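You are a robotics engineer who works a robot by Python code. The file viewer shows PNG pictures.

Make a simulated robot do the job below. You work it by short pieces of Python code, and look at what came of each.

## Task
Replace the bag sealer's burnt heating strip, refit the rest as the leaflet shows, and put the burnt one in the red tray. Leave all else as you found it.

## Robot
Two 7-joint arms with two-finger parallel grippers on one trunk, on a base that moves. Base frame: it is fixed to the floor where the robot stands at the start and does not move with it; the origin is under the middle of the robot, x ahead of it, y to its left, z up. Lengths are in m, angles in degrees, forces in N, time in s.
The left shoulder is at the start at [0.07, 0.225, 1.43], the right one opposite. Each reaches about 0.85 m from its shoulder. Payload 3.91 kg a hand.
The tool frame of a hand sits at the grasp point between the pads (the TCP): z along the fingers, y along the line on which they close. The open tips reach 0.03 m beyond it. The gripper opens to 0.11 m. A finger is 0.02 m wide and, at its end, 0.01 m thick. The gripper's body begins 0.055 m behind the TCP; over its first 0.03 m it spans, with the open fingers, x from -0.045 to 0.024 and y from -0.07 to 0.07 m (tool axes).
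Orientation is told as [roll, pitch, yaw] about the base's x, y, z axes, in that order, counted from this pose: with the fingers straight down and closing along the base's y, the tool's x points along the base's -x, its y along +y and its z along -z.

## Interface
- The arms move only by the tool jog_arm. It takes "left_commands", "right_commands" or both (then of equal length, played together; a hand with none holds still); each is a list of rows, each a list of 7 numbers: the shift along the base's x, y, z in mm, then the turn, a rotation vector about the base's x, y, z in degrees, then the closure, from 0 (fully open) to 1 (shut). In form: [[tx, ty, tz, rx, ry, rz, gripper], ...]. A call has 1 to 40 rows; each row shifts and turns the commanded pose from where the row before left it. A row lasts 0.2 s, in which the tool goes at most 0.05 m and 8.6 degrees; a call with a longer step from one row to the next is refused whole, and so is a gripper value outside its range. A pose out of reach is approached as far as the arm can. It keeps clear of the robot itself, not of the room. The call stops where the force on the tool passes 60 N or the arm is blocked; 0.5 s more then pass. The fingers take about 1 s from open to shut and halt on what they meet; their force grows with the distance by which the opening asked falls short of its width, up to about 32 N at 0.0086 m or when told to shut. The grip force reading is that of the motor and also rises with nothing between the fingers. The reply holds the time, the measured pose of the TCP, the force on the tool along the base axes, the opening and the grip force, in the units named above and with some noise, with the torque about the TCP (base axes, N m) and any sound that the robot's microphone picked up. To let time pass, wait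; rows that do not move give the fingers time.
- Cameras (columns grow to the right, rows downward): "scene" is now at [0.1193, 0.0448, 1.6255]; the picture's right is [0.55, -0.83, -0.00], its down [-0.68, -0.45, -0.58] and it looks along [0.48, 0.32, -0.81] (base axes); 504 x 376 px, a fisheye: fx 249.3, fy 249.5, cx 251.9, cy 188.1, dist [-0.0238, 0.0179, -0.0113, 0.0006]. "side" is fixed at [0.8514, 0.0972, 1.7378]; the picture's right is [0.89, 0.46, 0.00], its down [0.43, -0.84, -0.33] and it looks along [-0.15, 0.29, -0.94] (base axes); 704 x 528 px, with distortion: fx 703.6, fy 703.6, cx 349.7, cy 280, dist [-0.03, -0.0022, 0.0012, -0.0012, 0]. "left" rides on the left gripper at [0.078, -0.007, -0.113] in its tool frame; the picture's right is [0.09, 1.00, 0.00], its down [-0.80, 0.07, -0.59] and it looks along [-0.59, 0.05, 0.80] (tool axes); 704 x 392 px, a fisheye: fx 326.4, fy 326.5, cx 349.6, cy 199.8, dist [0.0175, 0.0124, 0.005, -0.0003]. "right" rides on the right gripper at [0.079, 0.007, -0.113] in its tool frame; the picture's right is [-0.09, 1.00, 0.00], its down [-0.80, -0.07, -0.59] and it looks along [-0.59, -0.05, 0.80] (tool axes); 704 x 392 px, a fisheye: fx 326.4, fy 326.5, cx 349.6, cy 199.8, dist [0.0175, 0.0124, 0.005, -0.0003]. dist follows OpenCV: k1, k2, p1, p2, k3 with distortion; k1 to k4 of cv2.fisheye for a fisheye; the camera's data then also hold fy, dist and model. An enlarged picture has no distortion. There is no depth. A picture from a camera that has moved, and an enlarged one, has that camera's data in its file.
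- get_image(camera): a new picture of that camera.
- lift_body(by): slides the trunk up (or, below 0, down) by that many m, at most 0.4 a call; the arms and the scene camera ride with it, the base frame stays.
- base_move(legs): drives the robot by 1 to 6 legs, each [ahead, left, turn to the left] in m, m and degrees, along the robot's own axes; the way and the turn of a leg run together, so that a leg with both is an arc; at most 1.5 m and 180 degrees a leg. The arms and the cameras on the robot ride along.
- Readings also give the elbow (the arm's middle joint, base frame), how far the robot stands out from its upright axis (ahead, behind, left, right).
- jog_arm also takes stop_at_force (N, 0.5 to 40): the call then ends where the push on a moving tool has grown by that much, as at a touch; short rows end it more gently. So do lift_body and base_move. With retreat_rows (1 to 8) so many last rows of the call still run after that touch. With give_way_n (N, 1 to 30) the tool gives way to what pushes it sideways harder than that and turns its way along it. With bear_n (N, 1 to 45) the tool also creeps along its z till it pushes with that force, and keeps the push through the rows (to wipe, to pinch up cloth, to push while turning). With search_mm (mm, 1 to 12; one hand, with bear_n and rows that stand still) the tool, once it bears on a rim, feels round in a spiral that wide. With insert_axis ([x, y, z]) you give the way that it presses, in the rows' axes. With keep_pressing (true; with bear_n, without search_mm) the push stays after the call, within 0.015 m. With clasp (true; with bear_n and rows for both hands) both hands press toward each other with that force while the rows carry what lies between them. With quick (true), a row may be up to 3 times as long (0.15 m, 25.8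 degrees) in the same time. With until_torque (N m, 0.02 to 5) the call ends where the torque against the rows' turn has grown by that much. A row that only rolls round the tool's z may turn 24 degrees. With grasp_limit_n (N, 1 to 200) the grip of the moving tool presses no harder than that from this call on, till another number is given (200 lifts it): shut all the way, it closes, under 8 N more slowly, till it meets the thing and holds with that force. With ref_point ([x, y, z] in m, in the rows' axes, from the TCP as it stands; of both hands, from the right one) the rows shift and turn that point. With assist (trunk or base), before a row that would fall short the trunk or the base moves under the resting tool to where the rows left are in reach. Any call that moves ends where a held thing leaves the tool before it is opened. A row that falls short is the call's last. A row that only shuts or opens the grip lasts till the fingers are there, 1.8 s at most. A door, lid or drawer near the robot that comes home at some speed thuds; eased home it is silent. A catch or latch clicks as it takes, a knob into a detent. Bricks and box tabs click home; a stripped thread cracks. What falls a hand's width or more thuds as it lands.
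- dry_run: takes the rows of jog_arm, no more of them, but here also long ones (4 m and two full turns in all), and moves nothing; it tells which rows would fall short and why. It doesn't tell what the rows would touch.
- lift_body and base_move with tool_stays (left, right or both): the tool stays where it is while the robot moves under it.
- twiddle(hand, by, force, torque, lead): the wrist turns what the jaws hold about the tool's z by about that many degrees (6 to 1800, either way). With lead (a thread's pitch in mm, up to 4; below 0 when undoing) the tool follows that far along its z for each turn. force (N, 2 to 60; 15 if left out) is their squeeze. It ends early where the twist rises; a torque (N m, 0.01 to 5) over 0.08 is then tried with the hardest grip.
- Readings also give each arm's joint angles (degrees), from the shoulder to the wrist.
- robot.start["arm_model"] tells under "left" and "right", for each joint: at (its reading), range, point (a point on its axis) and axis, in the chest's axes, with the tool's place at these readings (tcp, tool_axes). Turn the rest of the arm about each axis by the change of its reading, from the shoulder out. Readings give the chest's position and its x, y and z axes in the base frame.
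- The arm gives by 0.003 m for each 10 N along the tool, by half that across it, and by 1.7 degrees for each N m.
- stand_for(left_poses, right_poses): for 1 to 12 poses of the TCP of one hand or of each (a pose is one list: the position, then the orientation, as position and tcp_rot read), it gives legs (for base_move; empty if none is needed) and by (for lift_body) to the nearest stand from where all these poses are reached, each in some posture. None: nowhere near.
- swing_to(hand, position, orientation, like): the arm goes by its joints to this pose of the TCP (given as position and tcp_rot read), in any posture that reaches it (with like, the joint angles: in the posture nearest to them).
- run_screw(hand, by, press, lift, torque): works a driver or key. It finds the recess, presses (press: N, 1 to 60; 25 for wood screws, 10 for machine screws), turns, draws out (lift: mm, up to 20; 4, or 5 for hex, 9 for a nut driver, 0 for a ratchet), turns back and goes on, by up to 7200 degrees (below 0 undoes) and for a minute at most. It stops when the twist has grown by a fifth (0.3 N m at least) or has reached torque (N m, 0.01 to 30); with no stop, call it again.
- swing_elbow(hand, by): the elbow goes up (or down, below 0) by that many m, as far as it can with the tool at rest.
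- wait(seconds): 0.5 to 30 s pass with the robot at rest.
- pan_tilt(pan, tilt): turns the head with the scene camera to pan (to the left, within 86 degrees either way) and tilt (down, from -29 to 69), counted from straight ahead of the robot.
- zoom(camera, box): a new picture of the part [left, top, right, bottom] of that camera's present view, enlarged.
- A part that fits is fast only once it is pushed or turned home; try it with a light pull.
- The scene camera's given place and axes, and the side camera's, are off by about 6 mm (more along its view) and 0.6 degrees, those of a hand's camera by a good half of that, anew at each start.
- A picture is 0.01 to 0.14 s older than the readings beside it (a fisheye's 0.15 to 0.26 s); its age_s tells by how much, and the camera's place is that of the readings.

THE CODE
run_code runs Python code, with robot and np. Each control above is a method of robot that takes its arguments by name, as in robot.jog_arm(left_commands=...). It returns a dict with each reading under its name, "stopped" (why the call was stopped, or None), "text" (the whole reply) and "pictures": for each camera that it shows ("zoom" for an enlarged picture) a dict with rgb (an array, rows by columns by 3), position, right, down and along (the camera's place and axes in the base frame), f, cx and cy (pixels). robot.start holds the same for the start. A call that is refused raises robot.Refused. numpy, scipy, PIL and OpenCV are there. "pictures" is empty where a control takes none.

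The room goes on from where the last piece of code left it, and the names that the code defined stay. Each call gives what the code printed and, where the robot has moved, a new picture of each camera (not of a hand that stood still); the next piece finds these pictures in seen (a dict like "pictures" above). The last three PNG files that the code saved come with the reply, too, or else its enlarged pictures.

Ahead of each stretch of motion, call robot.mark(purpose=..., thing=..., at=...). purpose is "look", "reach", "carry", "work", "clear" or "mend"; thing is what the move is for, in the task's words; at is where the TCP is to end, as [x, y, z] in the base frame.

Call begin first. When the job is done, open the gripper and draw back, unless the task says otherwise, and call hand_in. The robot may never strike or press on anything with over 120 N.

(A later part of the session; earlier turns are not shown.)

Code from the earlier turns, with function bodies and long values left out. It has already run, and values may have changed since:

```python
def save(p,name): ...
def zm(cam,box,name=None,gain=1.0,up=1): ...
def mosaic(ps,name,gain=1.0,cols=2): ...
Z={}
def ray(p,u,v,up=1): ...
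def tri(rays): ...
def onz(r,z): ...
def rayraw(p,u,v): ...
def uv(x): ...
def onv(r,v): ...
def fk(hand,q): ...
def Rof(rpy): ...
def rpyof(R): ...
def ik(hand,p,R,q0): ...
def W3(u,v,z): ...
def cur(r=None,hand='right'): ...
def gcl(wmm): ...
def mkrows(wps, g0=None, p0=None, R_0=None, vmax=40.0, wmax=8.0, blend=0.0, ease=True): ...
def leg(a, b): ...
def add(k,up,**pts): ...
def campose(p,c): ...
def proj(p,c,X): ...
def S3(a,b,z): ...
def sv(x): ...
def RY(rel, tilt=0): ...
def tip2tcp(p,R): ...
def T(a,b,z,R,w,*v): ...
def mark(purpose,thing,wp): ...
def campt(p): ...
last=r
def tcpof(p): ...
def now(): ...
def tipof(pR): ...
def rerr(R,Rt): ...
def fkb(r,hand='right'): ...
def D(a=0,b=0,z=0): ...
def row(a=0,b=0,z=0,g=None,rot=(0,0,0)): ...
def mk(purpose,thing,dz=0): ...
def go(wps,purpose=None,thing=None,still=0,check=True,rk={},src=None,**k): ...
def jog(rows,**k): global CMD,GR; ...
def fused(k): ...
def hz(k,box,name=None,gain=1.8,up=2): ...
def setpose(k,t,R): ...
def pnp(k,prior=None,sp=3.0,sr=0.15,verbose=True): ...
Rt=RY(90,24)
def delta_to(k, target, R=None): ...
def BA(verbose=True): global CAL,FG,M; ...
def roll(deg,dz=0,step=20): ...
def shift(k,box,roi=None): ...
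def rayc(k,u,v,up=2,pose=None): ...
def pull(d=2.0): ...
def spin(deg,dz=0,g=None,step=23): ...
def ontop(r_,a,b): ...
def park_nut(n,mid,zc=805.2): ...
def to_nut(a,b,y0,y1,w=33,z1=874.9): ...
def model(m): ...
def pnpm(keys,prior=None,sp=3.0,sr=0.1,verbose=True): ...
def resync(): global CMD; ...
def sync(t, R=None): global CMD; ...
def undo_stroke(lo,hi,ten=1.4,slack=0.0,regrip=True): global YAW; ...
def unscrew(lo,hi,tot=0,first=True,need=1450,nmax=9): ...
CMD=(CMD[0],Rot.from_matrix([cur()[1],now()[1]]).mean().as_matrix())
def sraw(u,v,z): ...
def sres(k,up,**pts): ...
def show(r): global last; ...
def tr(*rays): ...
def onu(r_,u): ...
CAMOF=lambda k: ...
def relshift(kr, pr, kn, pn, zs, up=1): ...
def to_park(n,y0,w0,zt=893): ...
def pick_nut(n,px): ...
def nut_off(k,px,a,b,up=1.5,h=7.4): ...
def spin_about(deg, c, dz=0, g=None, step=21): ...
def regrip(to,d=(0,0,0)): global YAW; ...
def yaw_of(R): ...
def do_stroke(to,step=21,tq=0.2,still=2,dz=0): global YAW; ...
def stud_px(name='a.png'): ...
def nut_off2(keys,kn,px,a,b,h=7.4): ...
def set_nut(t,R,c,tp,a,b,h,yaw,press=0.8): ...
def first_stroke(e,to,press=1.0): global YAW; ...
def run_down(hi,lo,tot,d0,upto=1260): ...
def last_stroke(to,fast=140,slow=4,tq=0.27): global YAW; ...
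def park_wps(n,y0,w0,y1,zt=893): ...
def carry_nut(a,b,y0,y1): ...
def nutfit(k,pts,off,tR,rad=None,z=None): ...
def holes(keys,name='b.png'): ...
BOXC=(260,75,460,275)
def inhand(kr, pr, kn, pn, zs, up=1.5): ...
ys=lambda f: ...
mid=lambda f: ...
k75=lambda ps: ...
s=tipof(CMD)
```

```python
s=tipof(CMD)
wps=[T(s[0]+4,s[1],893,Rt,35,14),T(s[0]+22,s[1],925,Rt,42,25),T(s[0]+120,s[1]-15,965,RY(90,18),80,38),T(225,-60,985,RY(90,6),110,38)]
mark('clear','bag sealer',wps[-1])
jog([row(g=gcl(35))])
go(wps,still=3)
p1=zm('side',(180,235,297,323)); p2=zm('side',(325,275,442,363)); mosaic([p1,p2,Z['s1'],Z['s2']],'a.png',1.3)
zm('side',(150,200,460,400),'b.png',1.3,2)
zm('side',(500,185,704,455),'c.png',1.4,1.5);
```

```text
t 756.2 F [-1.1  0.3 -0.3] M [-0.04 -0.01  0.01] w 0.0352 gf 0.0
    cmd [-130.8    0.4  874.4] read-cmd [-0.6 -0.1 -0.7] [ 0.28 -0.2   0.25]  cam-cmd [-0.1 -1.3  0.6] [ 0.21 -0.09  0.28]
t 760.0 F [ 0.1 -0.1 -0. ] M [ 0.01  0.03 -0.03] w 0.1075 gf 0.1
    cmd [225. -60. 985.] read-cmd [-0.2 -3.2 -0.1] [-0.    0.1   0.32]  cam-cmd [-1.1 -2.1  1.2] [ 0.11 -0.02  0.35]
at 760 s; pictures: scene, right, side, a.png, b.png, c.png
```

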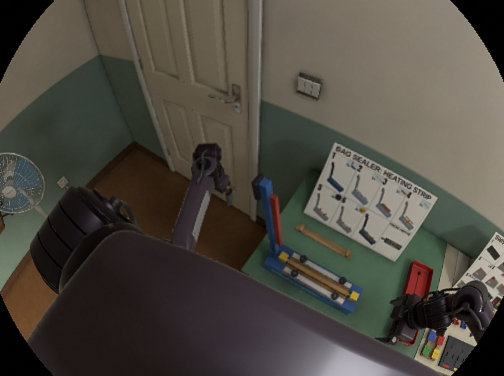

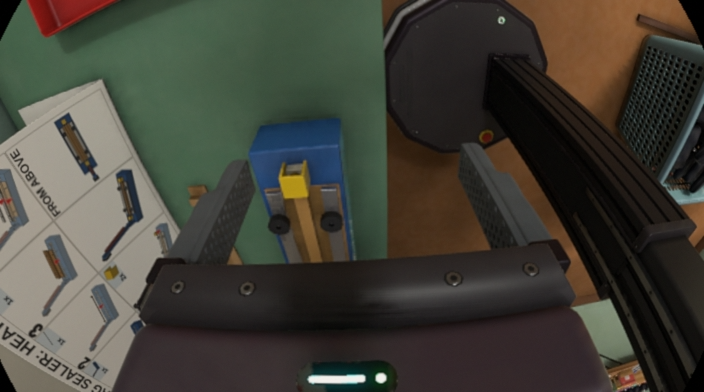

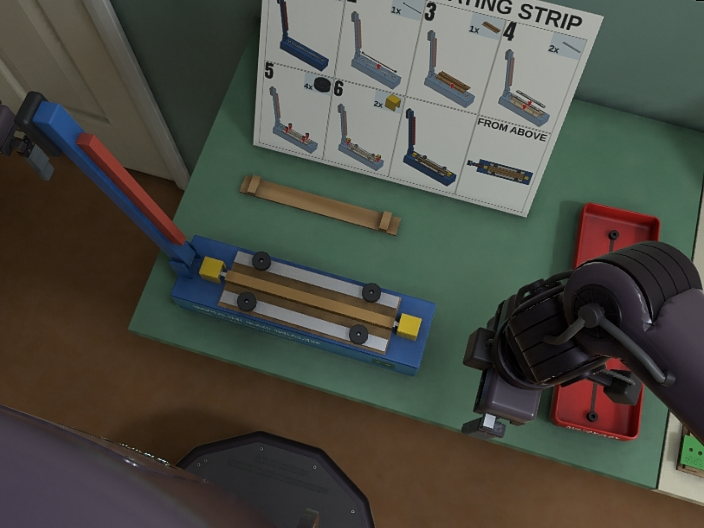

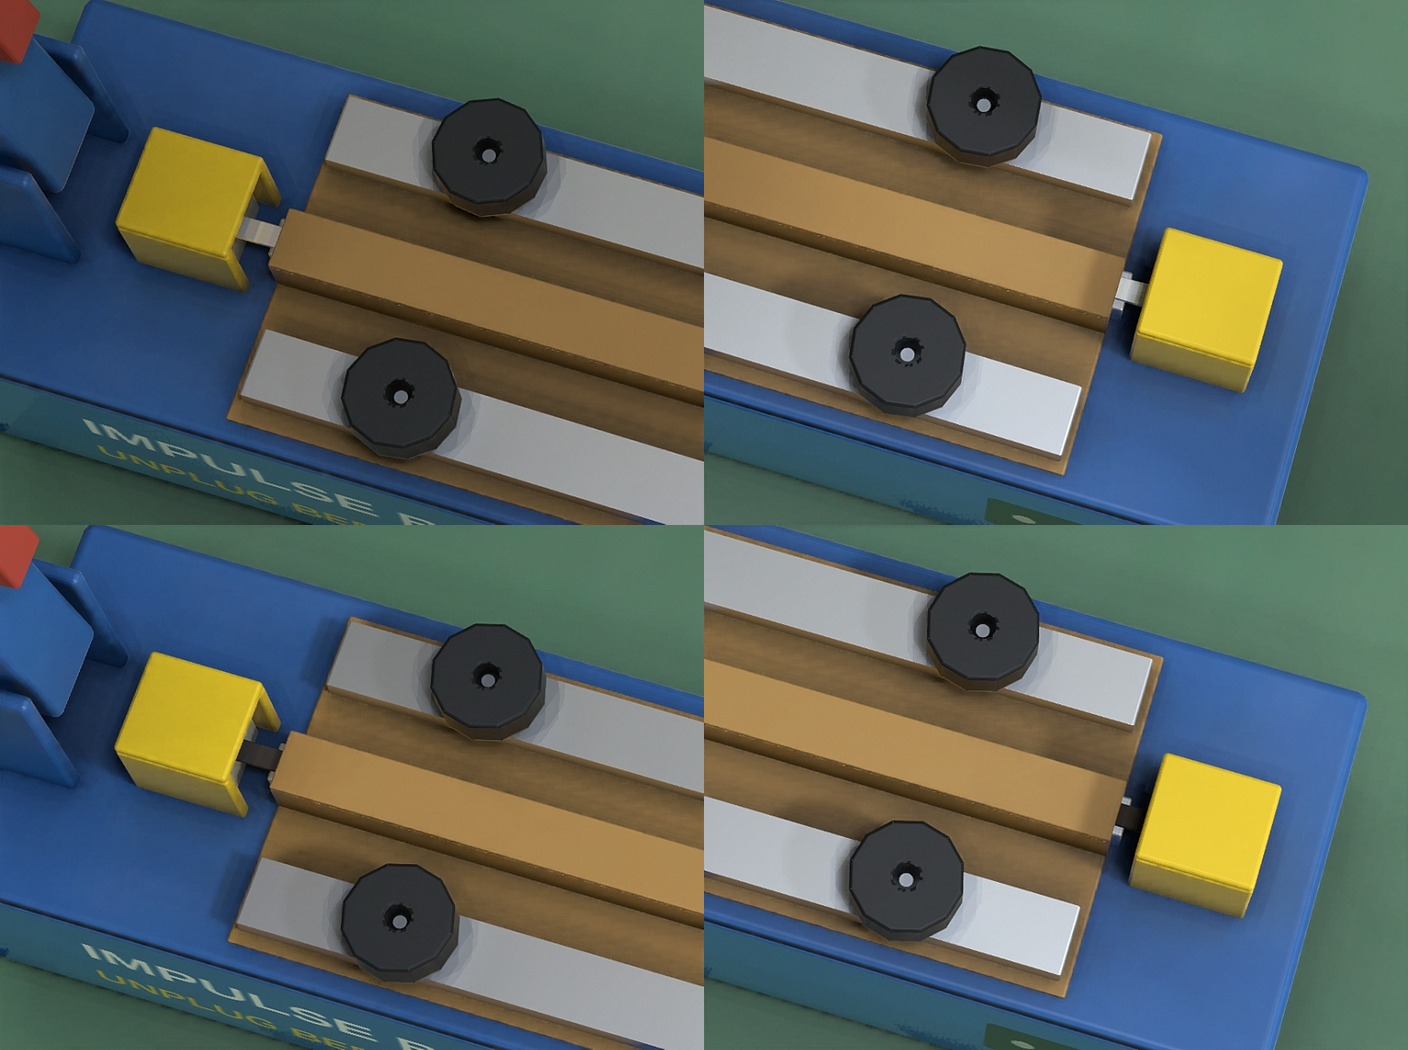

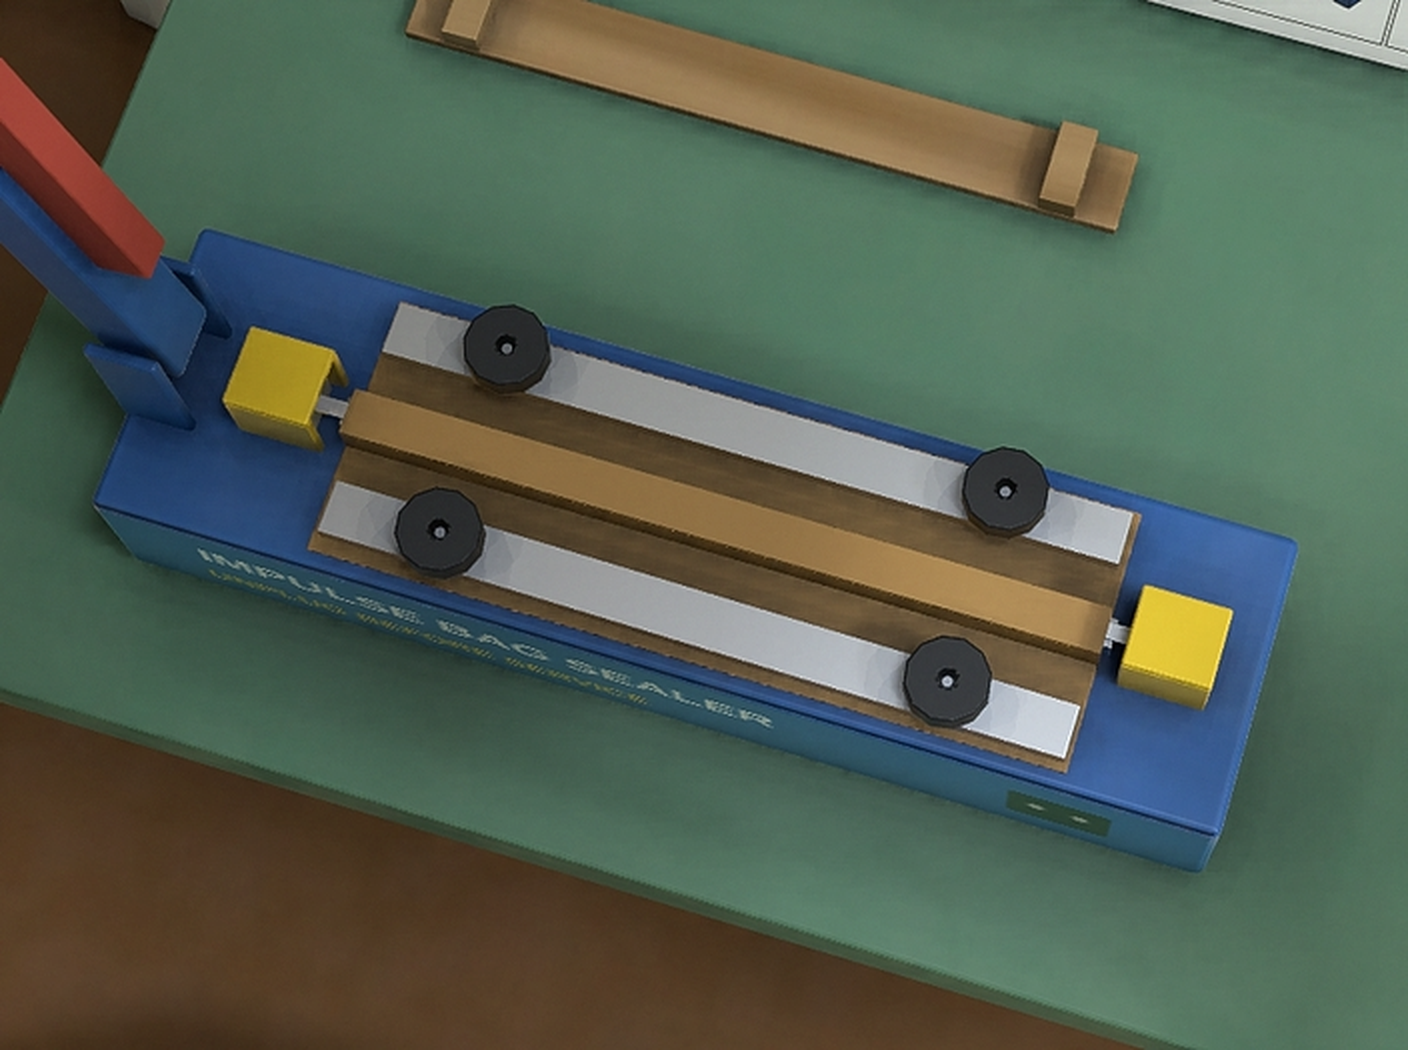

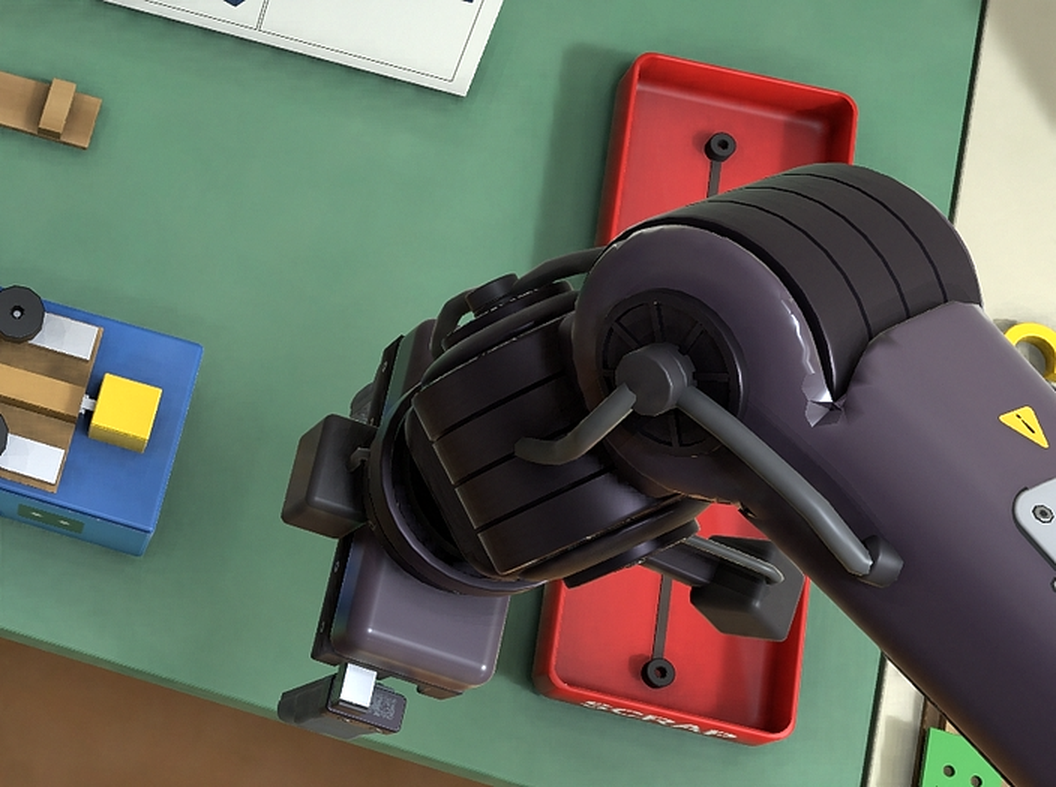

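```python
pn=robot.get_image(camera='side')['pictures']['side']
mosaic([robot.start['pictures']['side'],pn],'a.png',1.2)
zm('side',(245,0,610,225),'b.png',1.2,2)
print(last['text'])
```

```text
time: 760.0
left_position: [0.2288, 0.2933, 0.9182]
left_tcp_rot: [0.1, 0.1, 100.8]
left_force: [0.8, -0.5, 0.0]
left_mean force: [0.16, -0.04, -0.16]
left_moment: [-0.02, 0.01, 0.02]
left_grip_width: 0.1102
left_gripper_force: 0.2
left_joint angles: [7.8, 3.4, 25.3, 80.0, 9.0, -88.5, -34.5]
left_elbow: [0.4502, 0.0088, 1.1406]
right_position: [0.9196, 0.2913, 1.0147]
right_tcp_rot: [0.0, -6.1, -169.6]
right_force: [-0.2, -0.3, 0.4]
right_mean force: [0.09, -0.1, -0.05]
right_moment: [0.0, 0.03, -0.03]
right_grip_width: 0.1075
right_gripper_force: 0.1
right_joint angles: [38.7, 72.9, -67.5, 121.9, -68.7, -21.4, 40.7]
right_elbow: [1.1905, 0.1632, 1.3543]
right joints allow a turn about the tool's z of: [130.0, -210.0]
trunk travel left (down, up): [-0.928, 0.012]
robot x, y, heading: [0.7199, -0.0744, 100.8]
stands out: [0.502, 0.265, 0.486, 0.579]
chest position: [0.7198, -0.0664, 1.433]
chest axes: [[-0.1871, 0.9823, -0.003], [-0.9823, -0.1871, 0.0004], [-0.0002, 0.003, 1.0]]
head pan, tilt: [33.6, 54.2]
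stops so far: 1
at 760 s; pictures: a.png, b.png
```

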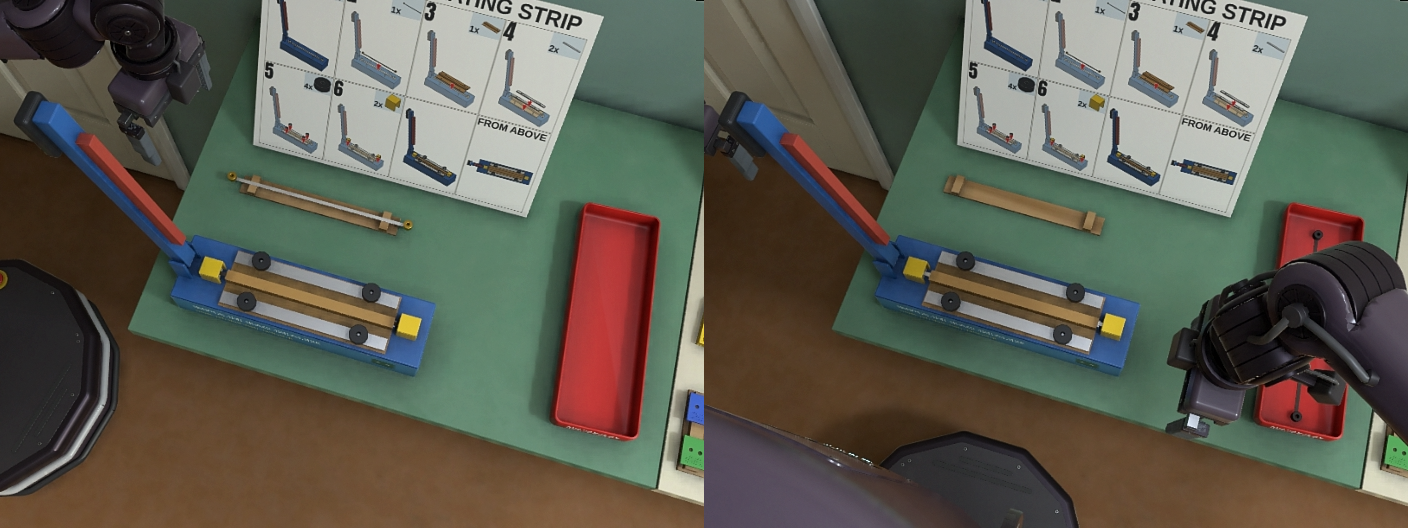

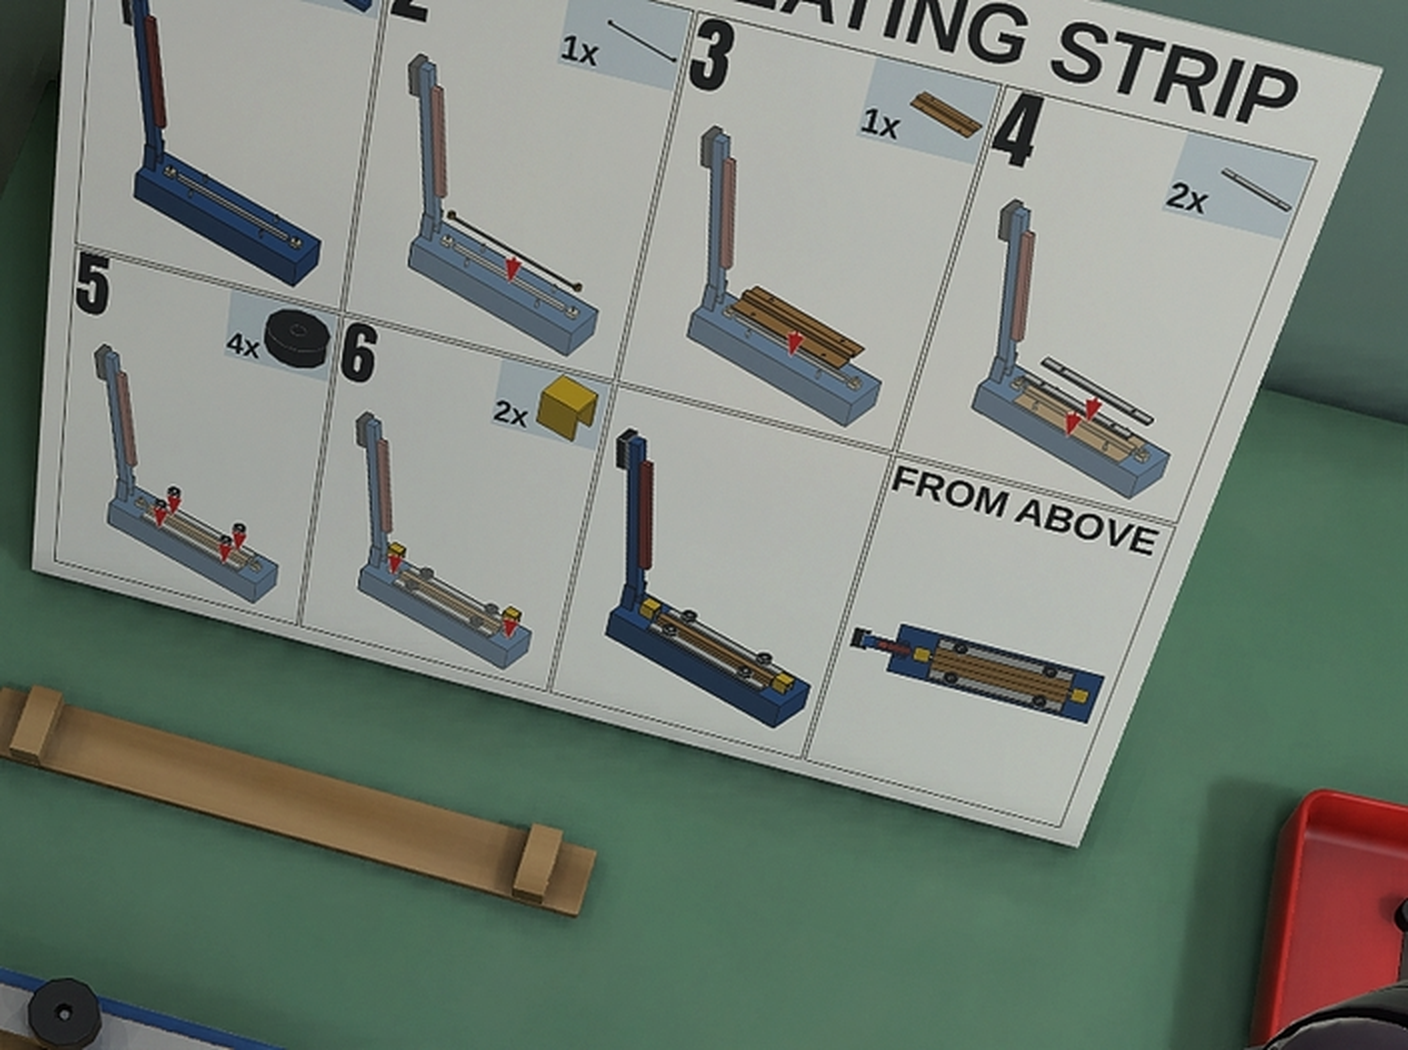

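Request:
hand_in()

```text
Handed in.
```

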